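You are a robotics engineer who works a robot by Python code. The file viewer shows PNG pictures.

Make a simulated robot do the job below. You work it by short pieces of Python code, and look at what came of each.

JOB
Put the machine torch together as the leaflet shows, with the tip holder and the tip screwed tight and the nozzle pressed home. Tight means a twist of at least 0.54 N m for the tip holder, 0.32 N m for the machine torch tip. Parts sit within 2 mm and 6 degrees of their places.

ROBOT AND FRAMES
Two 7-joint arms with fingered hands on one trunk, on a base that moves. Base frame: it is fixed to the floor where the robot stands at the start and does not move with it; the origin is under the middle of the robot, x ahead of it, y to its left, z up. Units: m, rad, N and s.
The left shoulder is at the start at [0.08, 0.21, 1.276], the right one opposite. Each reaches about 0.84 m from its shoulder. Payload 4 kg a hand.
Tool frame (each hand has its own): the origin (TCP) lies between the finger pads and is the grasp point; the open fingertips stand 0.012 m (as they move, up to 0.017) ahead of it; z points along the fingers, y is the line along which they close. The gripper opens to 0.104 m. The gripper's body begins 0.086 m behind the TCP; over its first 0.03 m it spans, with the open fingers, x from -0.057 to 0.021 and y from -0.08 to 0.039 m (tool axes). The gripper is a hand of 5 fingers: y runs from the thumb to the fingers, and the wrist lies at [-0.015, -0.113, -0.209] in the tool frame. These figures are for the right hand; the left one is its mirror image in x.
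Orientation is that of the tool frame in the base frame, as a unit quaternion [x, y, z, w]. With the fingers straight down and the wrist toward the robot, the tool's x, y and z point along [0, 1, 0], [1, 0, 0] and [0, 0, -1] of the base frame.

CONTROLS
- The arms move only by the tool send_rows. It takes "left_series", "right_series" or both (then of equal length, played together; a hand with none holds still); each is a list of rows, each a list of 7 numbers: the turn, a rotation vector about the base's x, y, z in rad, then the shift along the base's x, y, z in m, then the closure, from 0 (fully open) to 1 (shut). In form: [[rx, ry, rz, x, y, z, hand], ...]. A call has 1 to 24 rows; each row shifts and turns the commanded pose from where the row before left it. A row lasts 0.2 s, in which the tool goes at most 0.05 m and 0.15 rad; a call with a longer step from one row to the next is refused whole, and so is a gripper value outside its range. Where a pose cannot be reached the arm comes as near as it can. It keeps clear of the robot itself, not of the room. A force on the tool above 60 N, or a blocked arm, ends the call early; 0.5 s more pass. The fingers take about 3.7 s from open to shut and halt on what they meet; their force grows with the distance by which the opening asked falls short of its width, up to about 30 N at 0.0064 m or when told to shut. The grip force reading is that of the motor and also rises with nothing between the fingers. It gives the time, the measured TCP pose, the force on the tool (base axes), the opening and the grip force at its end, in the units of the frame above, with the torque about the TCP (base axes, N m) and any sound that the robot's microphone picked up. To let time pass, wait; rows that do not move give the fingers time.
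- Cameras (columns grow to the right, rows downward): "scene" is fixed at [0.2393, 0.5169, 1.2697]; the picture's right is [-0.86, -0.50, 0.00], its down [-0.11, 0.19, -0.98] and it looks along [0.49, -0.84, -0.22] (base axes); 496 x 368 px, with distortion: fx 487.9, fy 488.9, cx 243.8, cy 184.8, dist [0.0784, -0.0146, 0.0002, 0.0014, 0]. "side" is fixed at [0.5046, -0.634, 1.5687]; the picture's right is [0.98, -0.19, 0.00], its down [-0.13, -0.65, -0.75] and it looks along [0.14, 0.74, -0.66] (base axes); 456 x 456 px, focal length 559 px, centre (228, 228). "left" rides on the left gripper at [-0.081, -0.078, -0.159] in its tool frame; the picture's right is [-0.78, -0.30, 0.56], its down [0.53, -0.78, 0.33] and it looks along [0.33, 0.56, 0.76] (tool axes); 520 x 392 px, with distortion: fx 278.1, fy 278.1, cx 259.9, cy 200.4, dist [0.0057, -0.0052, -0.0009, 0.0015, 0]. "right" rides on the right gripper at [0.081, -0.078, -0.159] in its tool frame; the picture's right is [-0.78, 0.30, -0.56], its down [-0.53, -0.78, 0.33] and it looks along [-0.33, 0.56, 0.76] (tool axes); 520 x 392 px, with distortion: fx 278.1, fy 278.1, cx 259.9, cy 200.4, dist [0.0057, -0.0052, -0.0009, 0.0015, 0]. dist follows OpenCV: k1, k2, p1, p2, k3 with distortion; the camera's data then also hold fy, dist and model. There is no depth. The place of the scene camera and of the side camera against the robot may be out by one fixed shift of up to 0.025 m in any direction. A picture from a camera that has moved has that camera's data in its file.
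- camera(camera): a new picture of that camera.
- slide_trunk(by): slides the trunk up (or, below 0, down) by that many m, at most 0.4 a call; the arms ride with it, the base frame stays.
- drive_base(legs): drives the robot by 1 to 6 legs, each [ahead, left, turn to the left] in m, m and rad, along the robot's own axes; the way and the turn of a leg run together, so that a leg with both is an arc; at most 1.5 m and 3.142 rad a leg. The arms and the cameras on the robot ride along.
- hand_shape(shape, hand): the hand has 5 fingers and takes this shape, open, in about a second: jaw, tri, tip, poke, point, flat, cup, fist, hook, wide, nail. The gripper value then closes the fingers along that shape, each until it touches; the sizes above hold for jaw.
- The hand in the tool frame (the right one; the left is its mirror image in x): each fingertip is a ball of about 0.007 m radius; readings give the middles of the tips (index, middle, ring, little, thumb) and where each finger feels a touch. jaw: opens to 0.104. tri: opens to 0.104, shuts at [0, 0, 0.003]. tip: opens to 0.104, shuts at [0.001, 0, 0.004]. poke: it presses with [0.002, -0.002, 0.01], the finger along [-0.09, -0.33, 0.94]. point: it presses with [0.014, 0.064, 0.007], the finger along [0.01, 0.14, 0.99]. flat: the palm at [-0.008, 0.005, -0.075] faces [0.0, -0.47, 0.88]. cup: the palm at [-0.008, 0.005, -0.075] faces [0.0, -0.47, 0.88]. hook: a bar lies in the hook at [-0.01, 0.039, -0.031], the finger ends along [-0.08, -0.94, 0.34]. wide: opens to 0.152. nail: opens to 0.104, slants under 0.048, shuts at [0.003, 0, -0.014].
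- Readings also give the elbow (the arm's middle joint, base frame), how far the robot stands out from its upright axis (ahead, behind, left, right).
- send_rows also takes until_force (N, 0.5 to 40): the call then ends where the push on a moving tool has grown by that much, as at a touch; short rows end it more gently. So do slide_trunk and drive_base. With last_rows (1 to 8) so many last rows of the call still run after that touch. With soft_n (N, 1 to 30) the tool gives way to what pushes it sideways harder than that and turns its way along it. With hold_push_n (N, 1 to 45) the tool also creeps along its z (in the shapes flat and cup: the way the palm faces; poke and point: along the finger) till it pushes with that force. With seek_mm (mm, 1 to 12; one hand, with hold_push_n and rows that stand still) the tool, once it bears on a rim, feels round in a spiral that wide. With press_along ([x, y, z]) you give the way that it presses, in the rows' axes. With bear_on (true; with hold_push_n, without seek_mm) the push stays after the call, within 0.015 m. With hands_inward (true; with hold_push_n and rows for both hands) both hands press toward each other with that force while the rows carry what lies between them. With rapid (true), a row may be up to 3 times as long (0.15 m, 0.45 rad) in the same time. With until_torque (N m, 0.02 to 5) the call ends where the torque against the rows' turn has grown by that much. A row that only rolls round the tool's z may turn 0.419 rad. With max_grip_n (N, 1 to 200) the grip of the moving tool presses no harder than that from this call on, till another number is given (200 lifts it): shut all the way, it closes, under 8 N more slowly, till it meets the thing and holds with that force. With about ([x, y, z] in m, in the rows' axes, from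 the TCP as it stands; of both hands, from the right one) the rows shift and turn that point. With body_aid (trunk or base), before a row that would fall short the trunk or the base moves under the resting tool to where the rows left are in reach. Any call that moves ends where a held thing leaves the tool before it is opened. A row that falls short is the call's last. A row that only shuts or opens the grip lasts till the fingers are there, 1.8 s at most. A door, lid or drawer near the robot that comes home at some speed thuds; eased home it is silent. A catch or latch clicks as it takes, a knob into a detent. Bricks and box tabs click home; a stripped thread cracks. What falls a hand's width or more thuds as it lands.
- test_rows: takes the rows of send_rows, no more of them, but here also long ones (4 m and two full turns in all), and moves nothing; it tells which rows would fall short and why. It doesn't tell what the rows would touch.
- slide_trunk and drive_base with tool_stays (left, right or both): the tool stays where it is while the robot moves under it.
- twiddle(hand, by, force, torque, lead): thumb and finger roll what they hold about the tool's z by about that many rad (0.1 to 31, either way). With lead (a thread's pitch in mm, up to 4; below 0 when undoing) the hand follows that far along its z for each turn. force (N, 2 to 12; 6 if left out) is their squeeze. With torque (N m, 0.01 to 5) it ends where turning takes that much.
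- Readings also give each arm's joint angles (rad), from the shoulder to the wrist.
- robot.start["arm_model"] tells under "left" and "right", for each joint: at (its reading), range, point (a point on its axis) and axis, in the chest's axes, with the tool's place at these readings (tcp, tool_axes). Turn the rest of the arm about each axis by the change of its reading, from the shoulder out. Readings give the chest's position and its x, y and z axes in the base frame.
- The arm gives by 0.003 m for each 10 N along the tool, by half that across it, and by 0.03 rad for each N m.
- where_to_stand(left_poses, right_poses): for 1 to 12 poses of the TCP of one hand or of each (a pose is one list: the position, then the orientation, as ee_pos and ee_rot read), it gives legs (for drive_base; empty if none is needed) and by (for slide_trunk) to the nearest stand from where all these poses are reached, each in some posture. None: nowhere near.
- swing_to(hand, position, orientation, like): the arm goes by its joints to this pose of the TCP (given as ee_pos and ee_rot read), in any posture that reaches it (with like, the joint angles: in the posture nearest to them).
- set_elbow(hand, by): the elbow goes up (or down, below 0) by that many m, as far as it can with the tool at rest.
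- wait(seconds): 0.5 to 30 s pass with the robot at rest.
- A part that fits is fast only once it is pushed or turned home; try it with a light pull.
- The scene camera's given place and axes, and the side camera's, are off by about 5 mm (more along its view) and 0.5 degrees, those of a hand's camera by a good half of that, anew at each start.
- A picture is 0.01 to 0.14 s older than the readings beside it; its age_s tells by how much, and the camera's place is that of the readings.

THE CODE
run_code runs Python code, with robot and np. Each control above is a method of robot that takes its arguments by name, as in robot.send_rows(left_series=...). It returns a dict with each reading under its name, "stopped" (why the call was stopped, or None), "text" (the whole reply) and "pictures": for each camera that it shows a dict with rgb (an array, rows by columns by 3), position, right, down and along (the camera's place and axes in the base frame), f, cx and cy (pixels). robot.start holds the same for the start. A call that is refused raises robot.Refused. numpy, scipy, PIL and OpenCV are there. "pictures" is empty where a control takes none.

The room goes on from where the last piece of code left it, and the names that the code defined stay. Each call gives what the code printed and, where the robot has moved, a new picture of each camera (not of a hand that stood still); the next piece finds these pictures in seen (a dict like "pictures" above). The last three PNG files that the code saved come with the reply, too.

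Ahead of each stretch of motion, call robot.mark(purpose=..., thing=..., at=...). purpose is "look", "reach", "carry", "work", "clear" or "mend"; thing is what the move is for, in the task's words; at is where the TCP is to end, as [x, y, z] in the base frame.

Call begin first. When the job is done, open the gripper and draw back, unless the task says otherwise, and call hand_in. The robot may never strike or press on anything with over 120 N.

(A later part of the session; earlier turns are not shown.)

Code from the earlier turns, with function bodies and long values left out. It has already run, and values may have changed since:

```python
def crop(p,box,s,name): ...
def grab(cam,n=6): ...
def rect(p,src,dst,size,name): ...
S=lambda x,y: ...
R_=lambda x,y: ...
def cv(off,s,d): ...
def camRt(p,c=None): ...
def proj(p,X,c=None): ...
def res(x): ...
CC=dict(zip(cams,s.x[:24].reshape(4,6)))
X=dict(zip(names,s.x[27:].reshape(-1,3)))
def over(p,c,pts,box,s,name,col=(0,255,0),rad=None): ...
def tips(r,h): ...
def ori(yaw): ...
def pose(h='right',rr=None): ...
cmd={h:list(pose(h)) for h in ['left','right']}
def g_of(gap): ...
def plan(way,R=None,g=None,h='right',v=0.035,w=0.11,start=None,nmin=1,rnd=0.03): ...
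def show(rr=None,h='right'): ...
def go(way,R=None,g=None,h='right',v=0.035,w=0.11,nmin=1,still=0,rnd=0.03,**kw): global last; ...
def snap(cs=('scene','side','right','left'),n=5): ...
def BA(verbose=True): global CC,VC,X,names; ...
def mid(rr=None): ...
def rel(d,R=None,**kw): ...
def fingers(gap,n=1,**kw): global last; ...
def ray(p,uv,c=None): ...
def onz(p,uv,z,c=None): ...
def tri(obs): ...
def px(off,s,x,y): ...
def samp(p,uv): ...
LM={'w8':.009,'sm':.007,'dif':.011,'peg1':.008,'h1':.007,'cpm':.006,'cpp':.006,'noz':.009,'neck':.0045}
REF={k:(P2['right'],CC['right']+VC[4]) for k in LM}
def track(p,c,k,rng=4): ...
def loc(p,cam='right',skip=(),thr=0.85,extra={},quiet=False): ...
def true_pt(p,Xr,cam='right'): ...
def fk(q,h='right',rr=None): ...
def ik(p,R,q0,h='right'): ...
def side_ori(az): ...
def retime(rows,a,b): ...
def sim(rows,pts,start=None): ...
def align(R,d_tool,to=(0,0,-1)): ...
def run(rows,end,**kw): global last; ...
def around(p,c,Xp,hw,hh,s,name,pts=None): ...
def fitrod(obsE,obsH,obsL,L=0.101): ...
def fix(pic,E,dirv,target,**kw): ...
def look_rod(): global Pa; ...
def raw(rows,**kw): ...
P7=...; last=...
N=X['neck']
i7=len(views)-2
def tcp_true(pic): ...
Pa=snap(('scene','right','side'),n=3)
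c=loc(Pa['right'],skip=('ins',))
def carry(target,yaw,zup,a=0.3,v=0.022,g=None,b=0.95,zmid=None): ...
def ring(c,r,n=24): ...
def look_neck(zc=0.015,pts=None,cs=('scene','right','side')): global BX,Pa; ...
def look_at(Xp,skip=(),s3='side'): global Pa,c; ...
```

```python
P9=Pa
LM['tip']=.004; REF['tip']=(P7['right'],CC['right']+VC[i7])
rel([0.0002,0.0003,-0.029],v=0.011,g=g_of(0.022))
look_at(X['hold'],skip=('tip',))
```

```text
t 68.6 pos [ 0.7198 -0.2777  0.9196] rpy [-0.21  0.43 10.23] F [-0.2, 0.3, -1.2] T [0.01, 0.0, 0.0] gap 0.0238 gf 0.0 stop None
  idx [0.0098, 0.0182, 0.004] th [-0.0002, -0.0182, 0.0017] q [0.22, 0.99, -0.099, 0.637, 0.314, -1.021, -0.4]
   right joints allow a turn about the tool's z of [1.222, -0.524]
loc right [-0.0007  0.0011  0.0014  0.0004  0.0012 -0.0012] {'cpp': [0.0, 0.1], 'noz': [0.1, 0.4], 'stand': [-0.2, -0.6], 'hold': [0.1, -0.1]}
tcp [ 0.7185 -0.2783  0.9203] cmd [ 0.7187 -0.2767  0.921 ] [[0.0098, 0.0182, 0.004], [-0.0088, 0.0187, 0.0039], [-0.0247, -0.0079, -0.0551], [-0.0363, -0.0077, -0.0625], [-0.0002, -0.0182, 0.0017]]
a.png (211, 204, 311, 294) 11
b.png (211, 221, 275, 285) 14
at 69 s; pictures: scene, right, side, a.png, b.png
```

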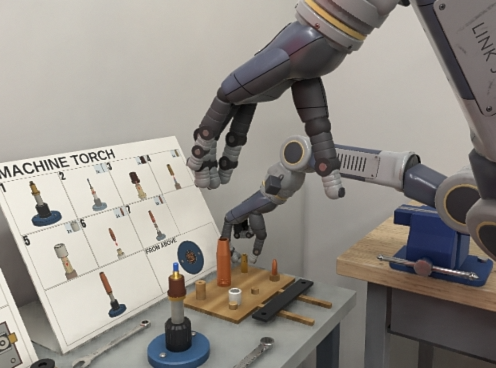

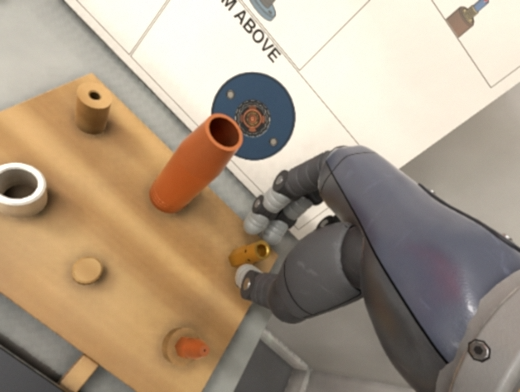

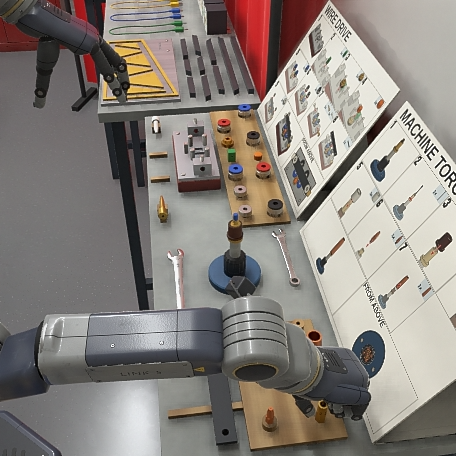

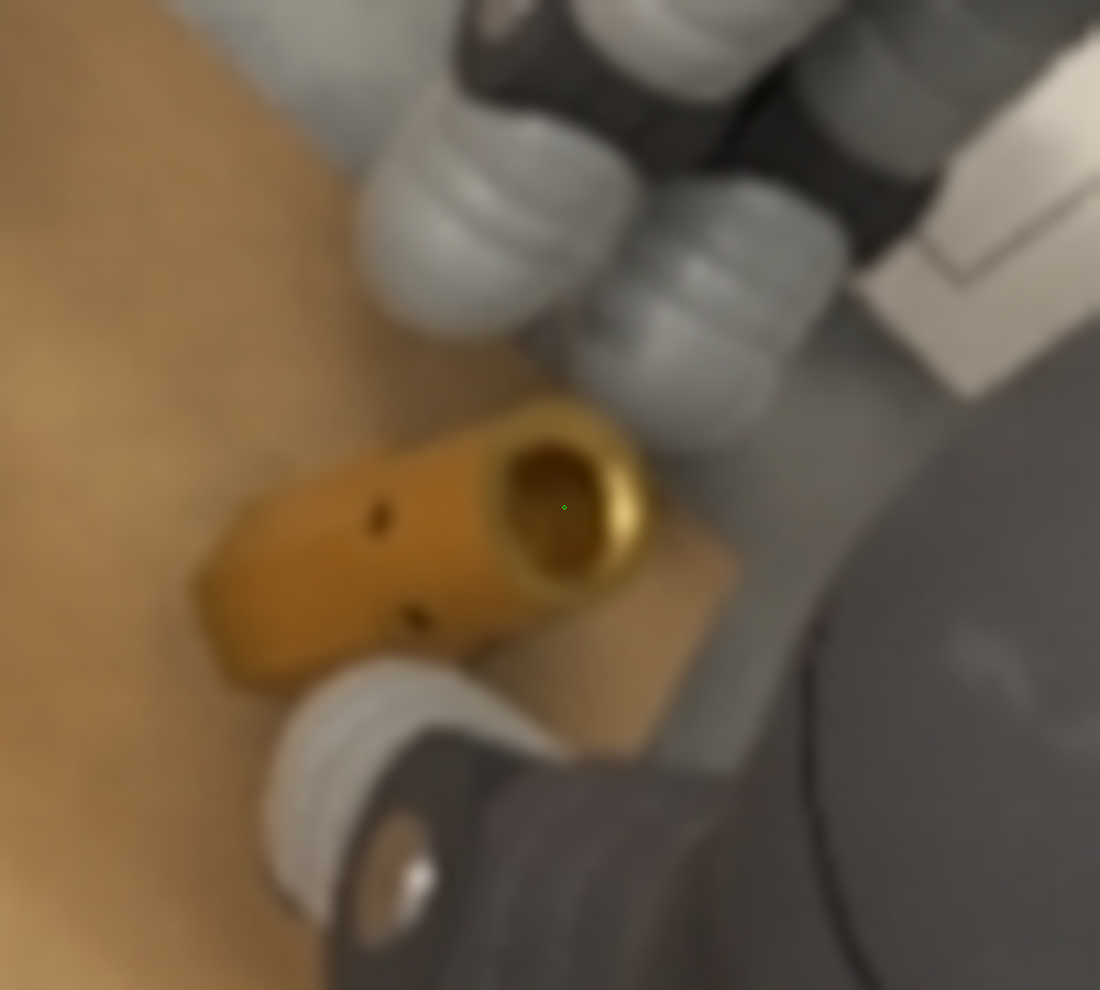

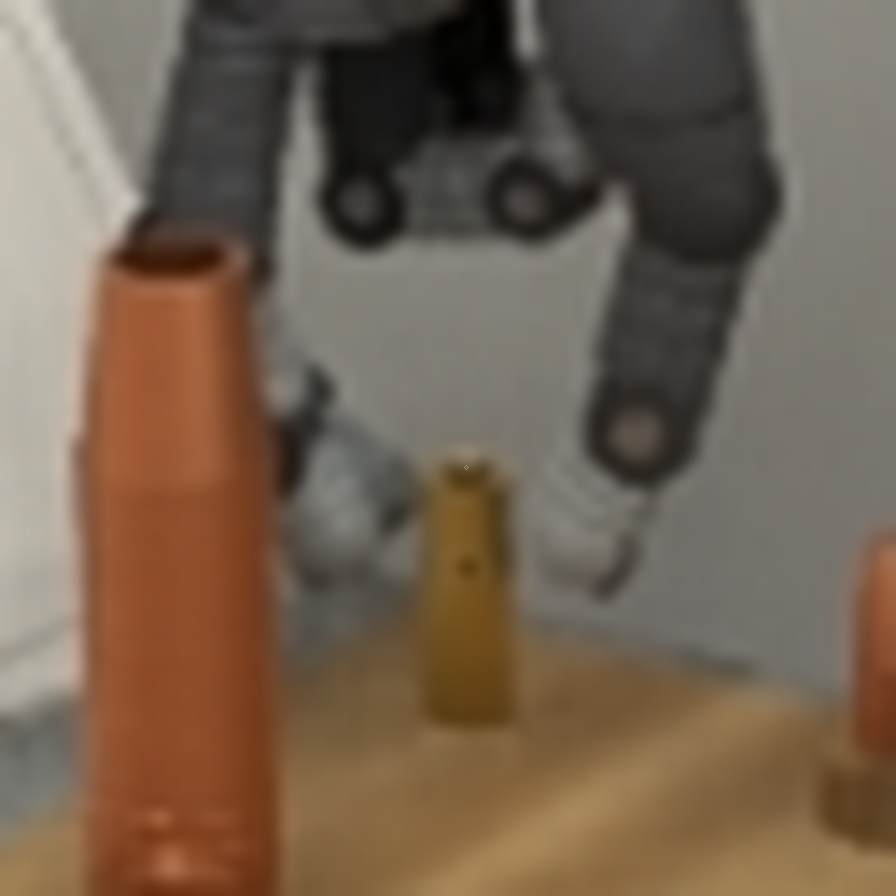

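```python
rel([0,0.0007,0],g=1.0,max_grip_n=5,still=8)
look_at(X['hold'],skip=('tip','hold'))
```

```text
t 71.5 pos [ 0.7205 -0.2757  0.9202] rpy [-0.21  0.43 10.23] F [0.0, -0.1, 1.3] T [-0.02, -0.01, -0.01] gap 0.0045 gf 4.7 stop None
  idx [0.0086, 0.0043, 0.0031] th [0.0008, -0.0112, 0.003] q [0.218, 0.99, -0.099, 0.637, 0.314, -1.021, -0.398]
   left_mean force [-0.07, -0.1, 0.12]
   right_mean force [0.12, 0.0, 0.46]
   right_touch [[0.0032, 0.0024, 0.005], [-0.0058, 0.006, 0.0051], None, None, [-0.0017, -0.0054, 0.0038]]
   right joints allow a turn about the tool's z of [1.222, -0.524]
loc right [-0.0009  0.001  -0.0008  0.0011 -0.0002 -0.0016] {'cpp': [-0.1, 0.1], 'noz': [0.1, 0.1], 'stand': [-0.0, -0.6]}
tcp [ 0.7202 -0.2756  0.922 ] cmd [ 0.7187 -0.276   0.921 ] [[0.0086, 0.0043, 0.0031], [-0.0085, 0.011, 0.0038], [-0.0247, -0.0047, -0.0634], [-0.037, -0.0071, -0.0684], [0.0008, -0.0112, 0.003]]
a.png (212, 205, 312, 295) 11
b.png (211, 221, 275, 285) 14
at 72 s; pictures: scene, right, side, a.png, b.png
```

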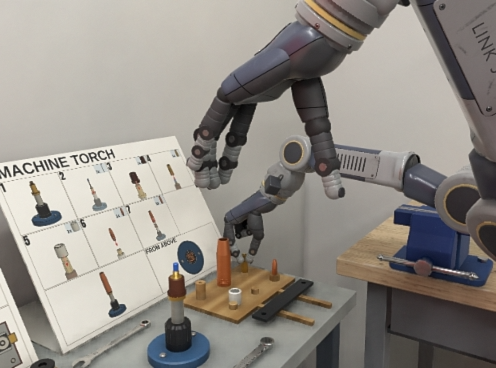

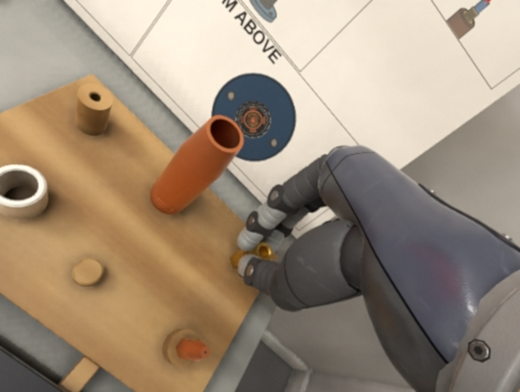

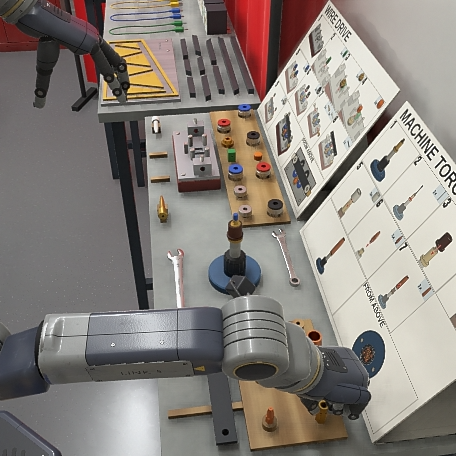

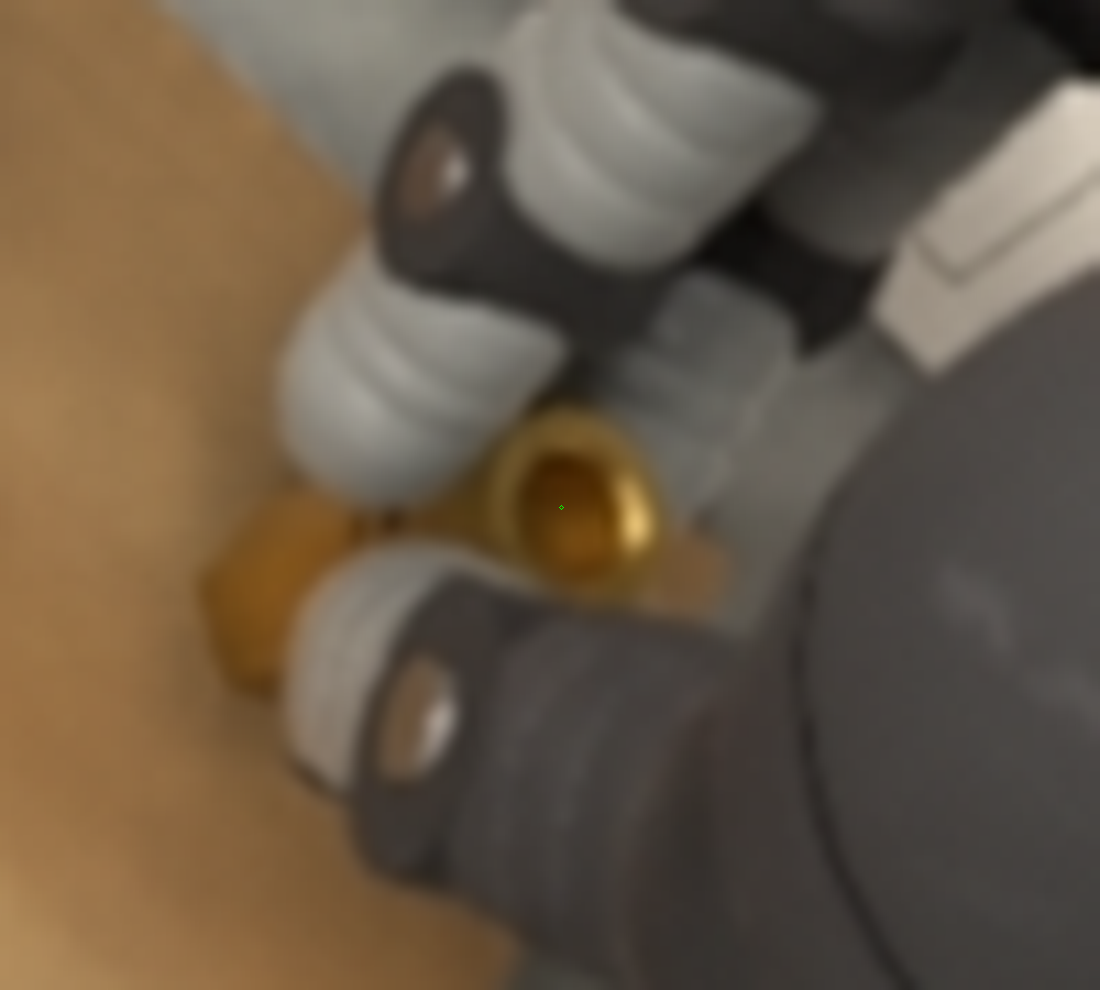

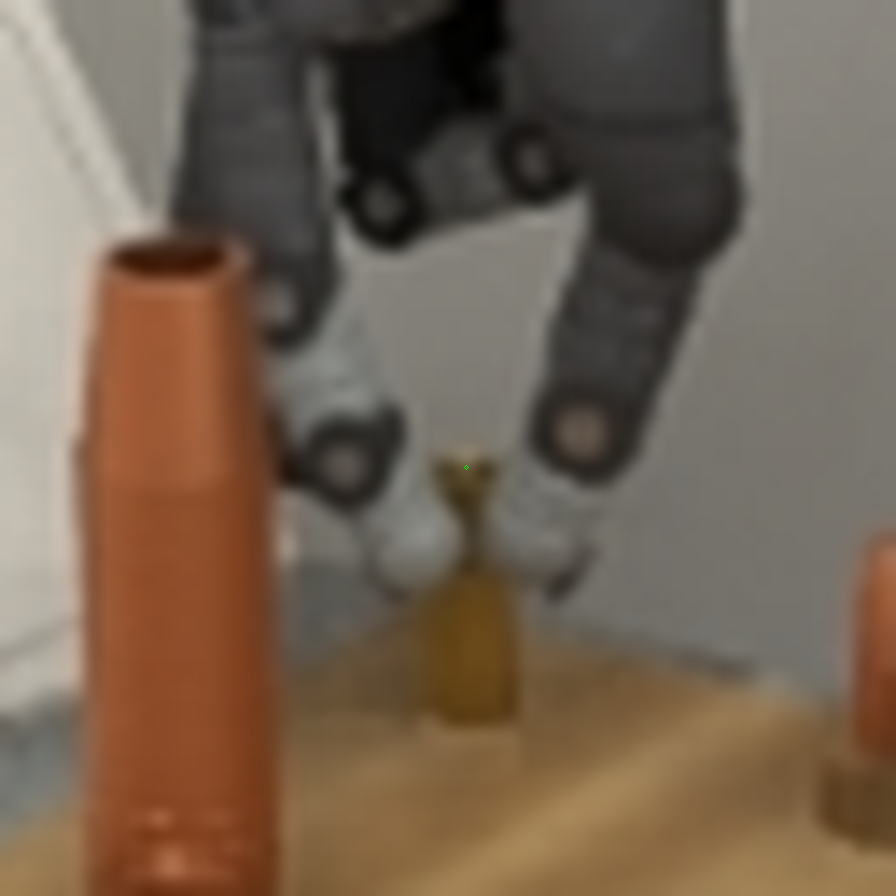

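```python
robot.mark(purpose='carry',thing='tip holder',at=[N[0],N[1],1.042])
def encl():
    t=last.get('right_touch'); ft=np.array(last['right_fingertips'])[[0,1,4]]
    print('tips',ft.tolist())
    if not t or any(t[i] is None for i in (0,1,4)): print('not three'); return None
    A=np.array([t[i][:2] for i in (0,1,4)]); cc=np.linalg.solve(2*(A[1:]-A[0]),(A[1:]**2).sum(1)-(A[0]**2).sum())
    a=np.sort(np.degrees(np.arctan2(*(ft[:,:2]-cc).T[::-1]))); g=np.diff(np.r_[a,a[0]+360]); print('centre',cc,'gaps',g.round(0)); return cc
Pg=Pa
rel([0,0,0.006],v=0.004,still=4); encl()
Pa=snap(('scene','right'),3)
crop(Pa['right'],(212,205,312,295),11,'a.png')
```

```text
t 72.8 pos [ 0.7196 -0.2771  0.9261] rpy [-0.21  0.43 10.23] F [0.4, -0.2, -0.5] T [0.02, -0.02, -0.02] gap 0.0043 gf 4.1 stop None
  idx [0.0086, 0.0043, 0.0031] th [0.0008, -0.0112, 0.003] q [0.22, 0.995, -0.099, 0.651, 0.312, -1.038, -0.393]
   left_mean force [0.04, 0.48, -0.09]
   right_mean force [0.41, -0.23, -0.34]
   right_touch [[0.0029, 0.0032, 0.0045], [-0.0061, 0.0061, 0.0053], None, None, [-0.0007, -0.0047, 0.0044]]
   right joints allow a turn about the tool's z of [1.222, -0.524]
tips [[0.0086, 0.0043, 0.0031], [-0.0085, 0.011, 0.0038], [0.0008, -0.0112, 0.003]]
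centre [-0.0028  0.001 ] gaps [ 90. 104. 166.]
at 73 s; pictures: scene, right, side, a.png
```

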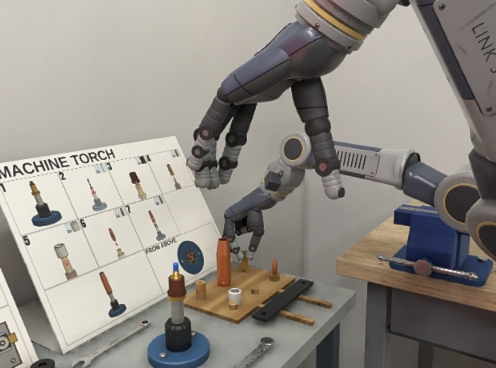

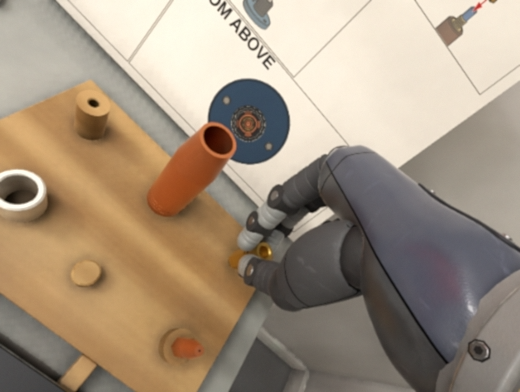

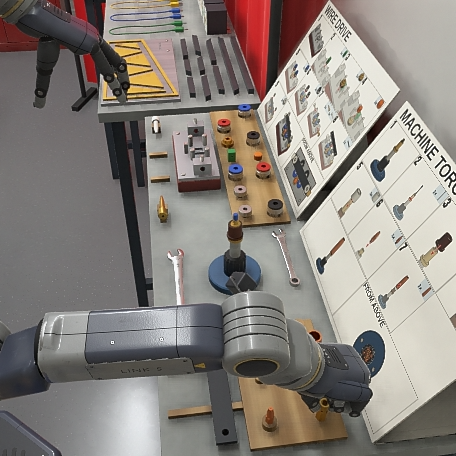

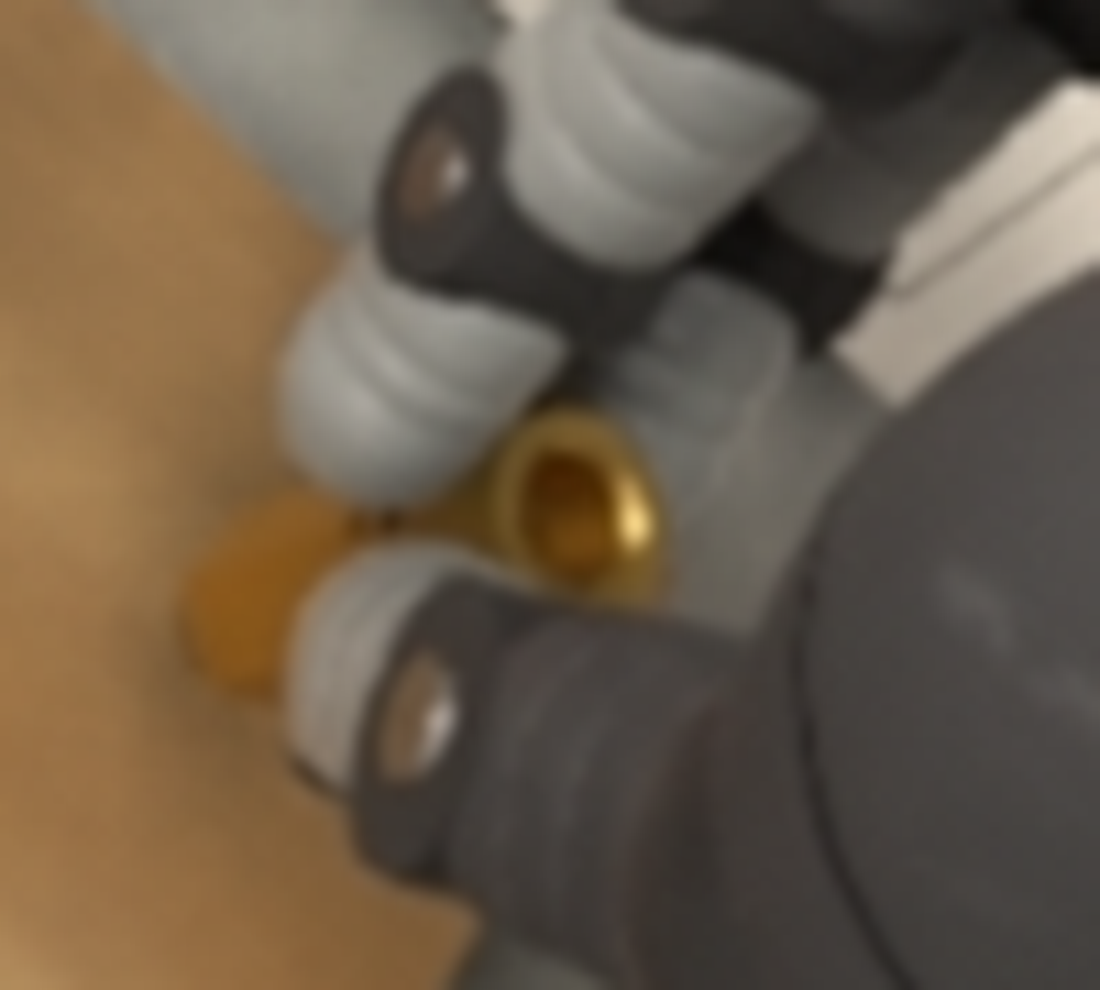

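```python
off=ori(60).apply([-0.0022,0.0007,0])
carry([N[0]-off[0],N[1]-off[1],1.058],60,1.07,a=0.3,v=0.025,zmid=1.08); encl()
look_neck(0.022)
```

```text
t 78.4 pos [0.66  0.01  1.057] rpy [-0.17  0.19 60.09] F [-0.2, -0.2, 0.3] T [-0.02, 0.01, 0.04] gap 0.0035 gf 3.4 stop None
  idx [0.0079, 0.0034, 0.0034] th [0.0, -0.0124, 0.0028] q [-0.157, 1.187, -0.157, 0.74, 0.59, -1.44, -0.731]
   right_touch [[0.0022, 0.0025, 0.0049], [-0.0067, 0.0053, 0.0052], None, None, [-0.0017, -0.0064, 0.0025]]
   right joints allow a turn about the tool's z of [2.094, -0.349]
tips [[0.0079, 0.0034, 0.0034], [-0.0101, 0.0108, 0.0037], [0.0, -0.0124, 0.0028]]
centre [-0.0036 -0.0003] gaps [ 91. 103. 166.]
loc right [ 0.0013  0.0011  0.0002 -0.0002  0.0004 -0.0001] {'w8': [-0.0, -0.0], 'sm': [0.0, 0.1]}
tcp [0.6596 0.0094 1.0567] cmd [0.6589 0.0112 1.058 ]
a.png (185, 211, 295, 301) 11
b.png (147, 221, 203, 289) 15
c.png (209, 177, 261, 237) 16
at 78 s; pictures: scene, right, side, a.png, b.png, c.png
```

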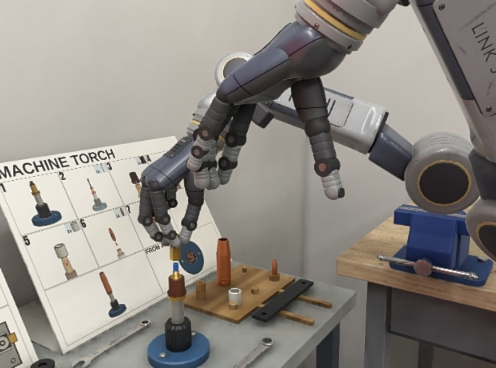

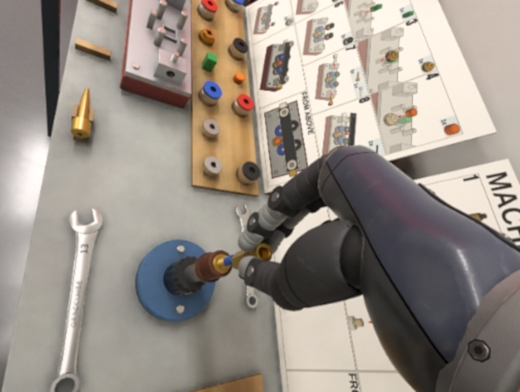

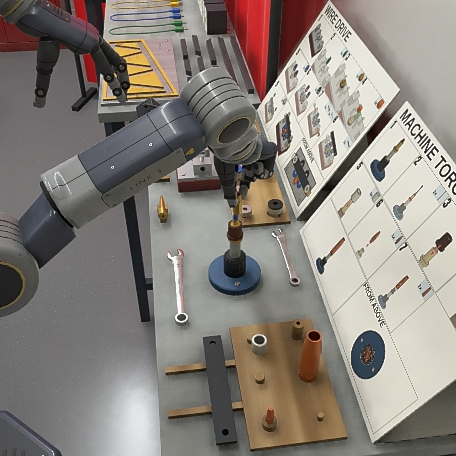

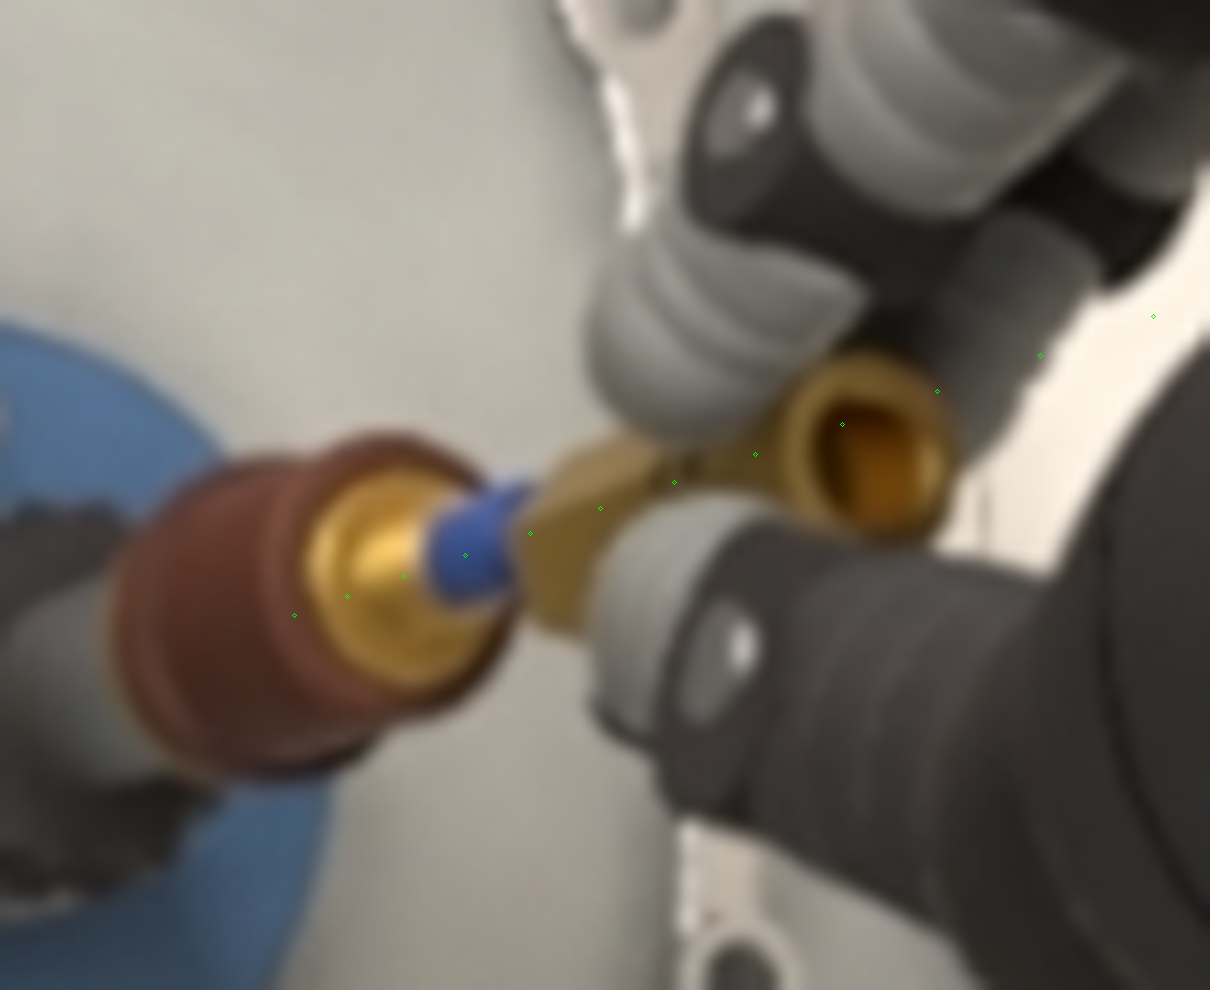

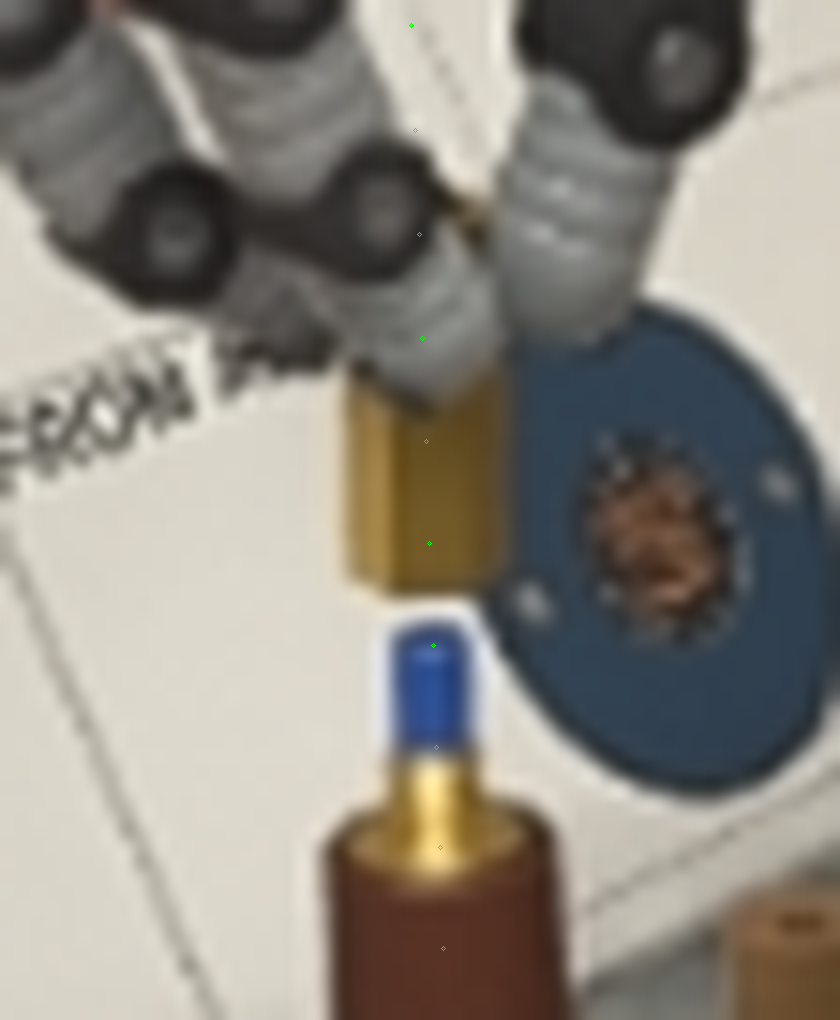

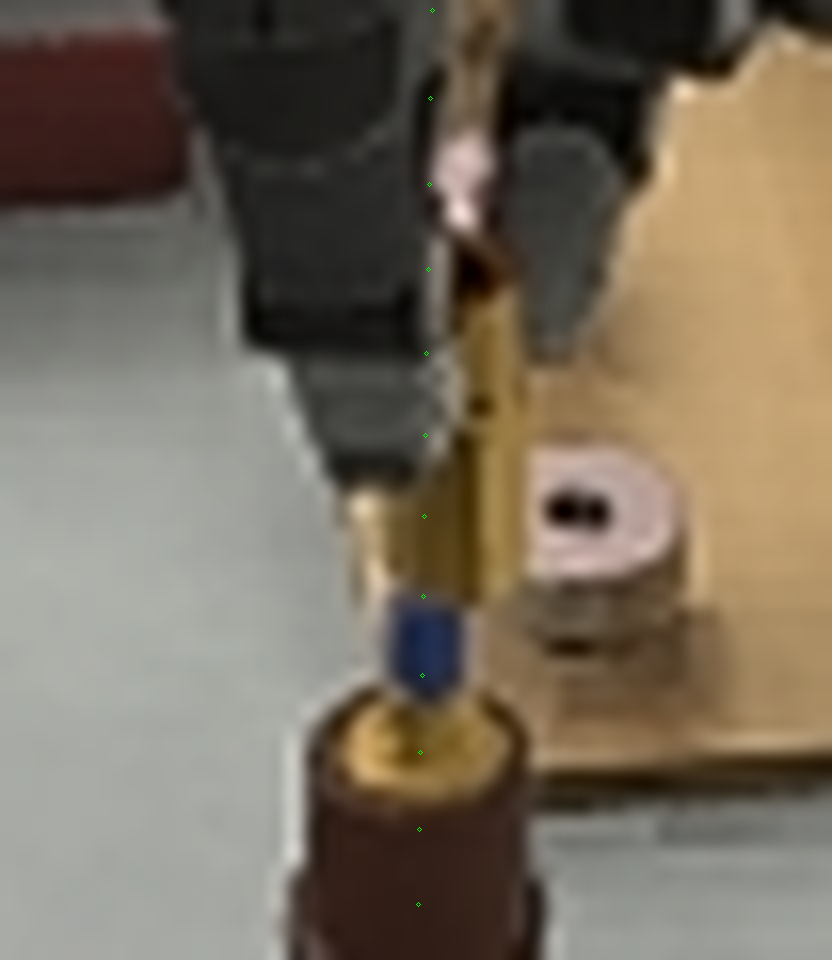

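```python
rel([-0.0016,0.0017,-0.0045]); encl()
look_neck(0.022)
```

```text
t 78.9 pos [0.6574 0.0125 1.0526] rpy [-0.06  0.22 60.09] F [-0.6, 0.5, -0.7] T [0.0, 0.0, 0.02] gap 0.0035 gf 3.6 stop None
  idx [0.0079, 0.0034, 0.0034] th [0.0, -0.0124, 0.0028] q [-0.161, 1.176, -0.159, 0.747, 0.588, -1.433, -0.728]
   right_touch [[0.0026, 0.0018, 0.0054], [-0.0067, 0.0061, 0.0047], None, None, [-0.0019, -0.0057, 0.0039]]
   right joints allow a turn about the tool's z of [2.094, -0.349]
tips [[0.0079, 0.0034, 0.0034], [-0.0101, 0.0108, 0.0037], [0.0, -0.0124, 0.0028]]
centre [-0.0037  0.0005] gaps [ 88. 108. 164.]
loc right [ 0.0009  0.0004 -0.0001 -0.0001  0.0002 -0.0001] {'w8': [0.0, 0.0], 'sm': [-0.0, 0.0]}
tcp [0.6572 0.0121 1.0525] cmd [0.6573 0.0129 1.0535]
a.png (190, 214, 300, 304) 11
b.png (147, 221, 203, 289) 15
c.png (209, 177, 261, 237) 16
at 79 s; pictures: scene, right, side, a.png, b.png, c.png
```

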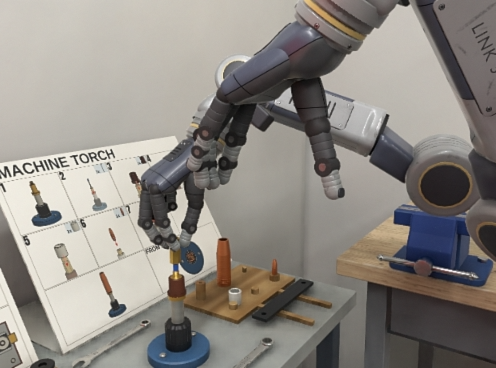

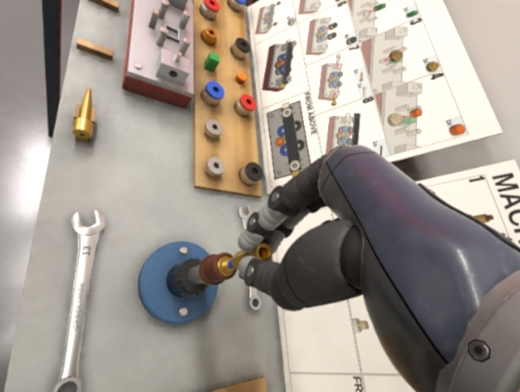

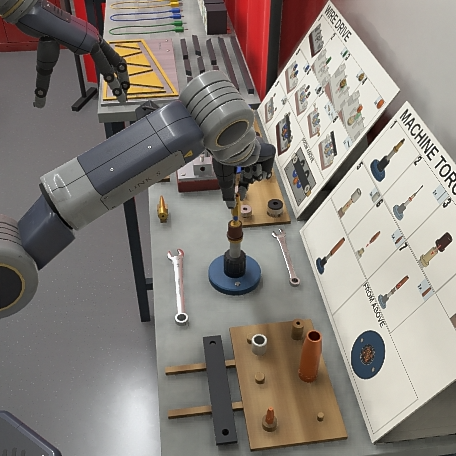

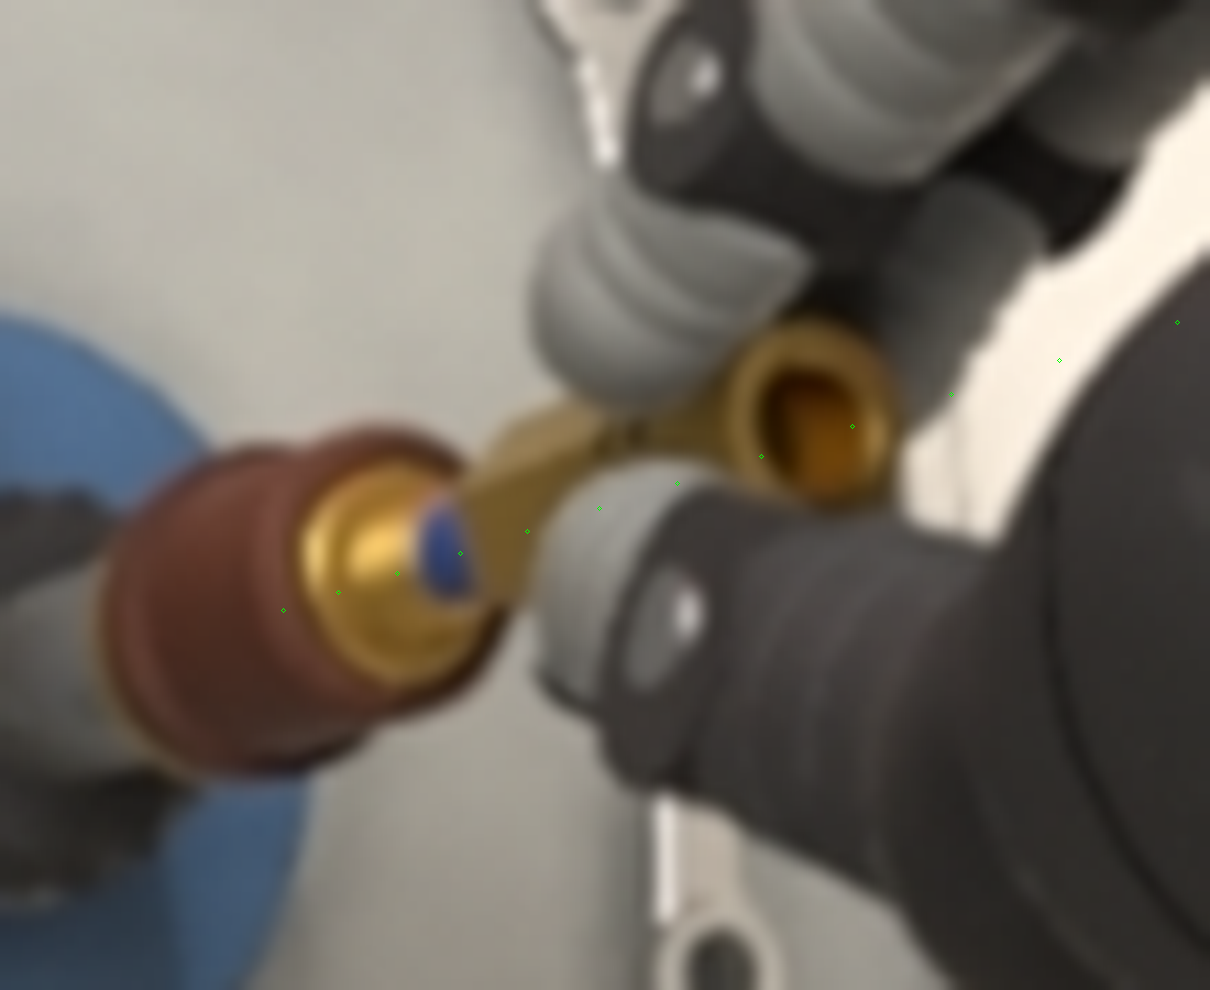

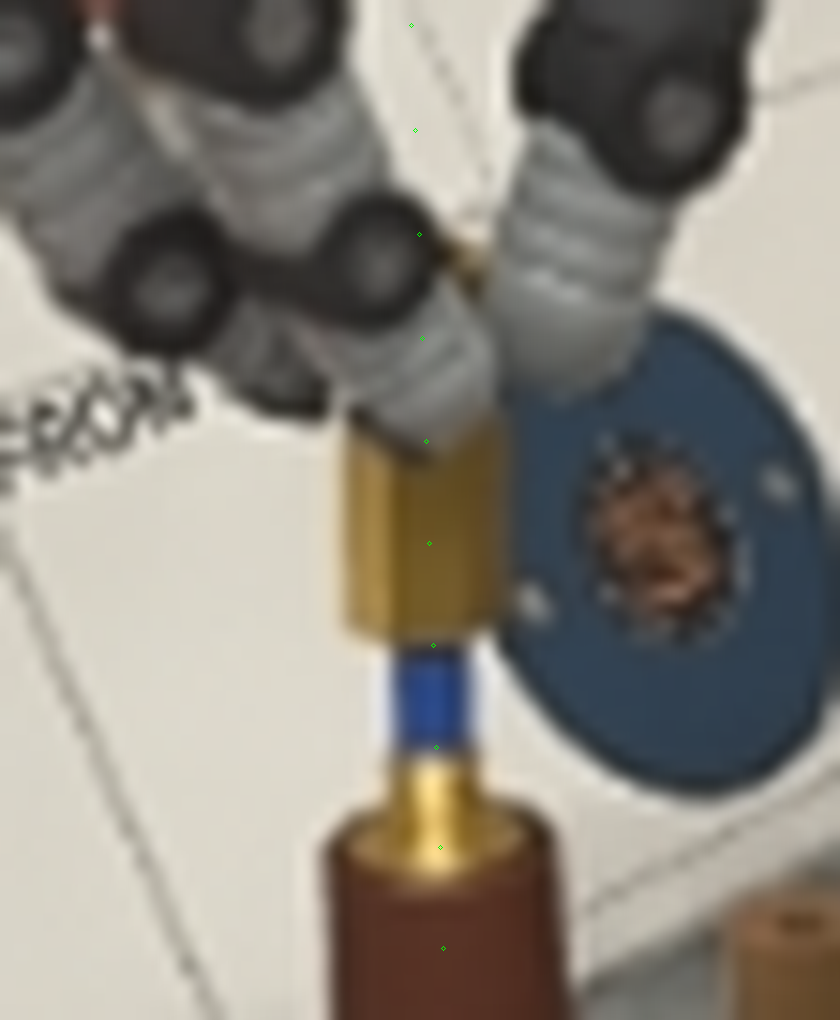

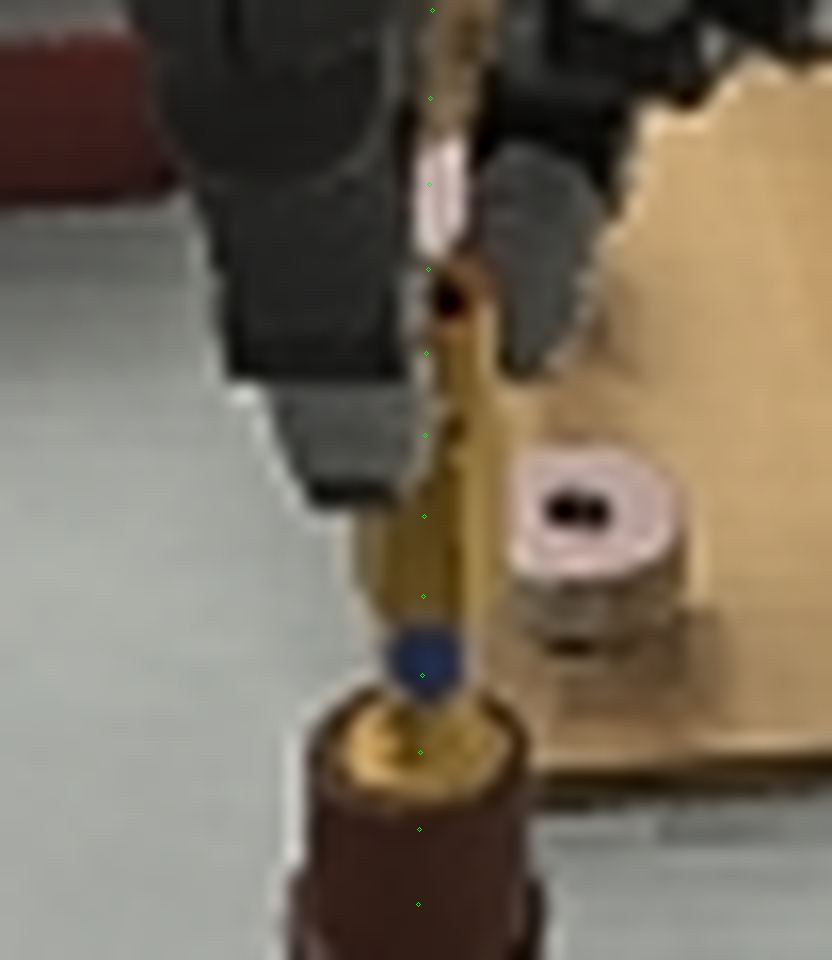

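```python
robot.mark(purpose='work',thing='tip holder',at=[0.657,0.012,1.039])
raw([[0,0,0,0.0001,-0.0005,-0.001]]+[[0,0,0,0,0,-0.002]]*5+[[0,0,0,0,0,-0.001]]*6,until_force=2)
encl(); look_neck(0.012)
```

```text
t 81.3 pos [0.6597 0.0117 1.0404] rpy [-0.17  0.19 60.09] F [0.4, 0.6, -0.3] T [0.04, 0.02, 0.04] gap 0.0054 gf 4.1 stop stopped in row 9 (right hand): the force on the tool changed by as much as was asked; the commanded pose now lies on the row's line, as far along as the tool got
  idx [0.0081, 0.005, 0.0032] th [0.0, -0.0108, 0.0023] q [-0.159, 1.155, -0.157, 0.742, 0.588, -1.412, -0.744]
   right_touch [[0.0031, 0.0033, 0.0055], [-0.0068, 0.0058, 0.0048], None, None, [-0.0018, -0.0045, 0.0034]]
   right joints allow a turn about the tool's z of [2.094, -0.349]
   stopped in row 9 (right hand) the force on the tool changed by as much as was asked; the commanded pose now lies on the row's line, as far along as the tool got
tips [[0.0081, 0.005, 0.0032], [-0.007, 0.011, 0.0037], [0.0, -0.0108, 0.0023]]
centre [-0.0026  0.0015] gaps [ 96.  96. 167.]
loc right [ 0.0016  0.0004  0.0005  0.      0.0006 -0.    ] {'w8': [-0.1, -0.0], 'sm': [0.1, 0.1]}
tcp [0.6597 0.0108 1.0401] cmd [0.6597 0.0117 1.0404]
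a.png (191, 212, 301, 302) 11
b.png (147, 228, 203, 296) 15
c.png (208, 182, 260, 242) 16
at 81 s; pictures: scene, right, side, a.png, b.png, c.png
```

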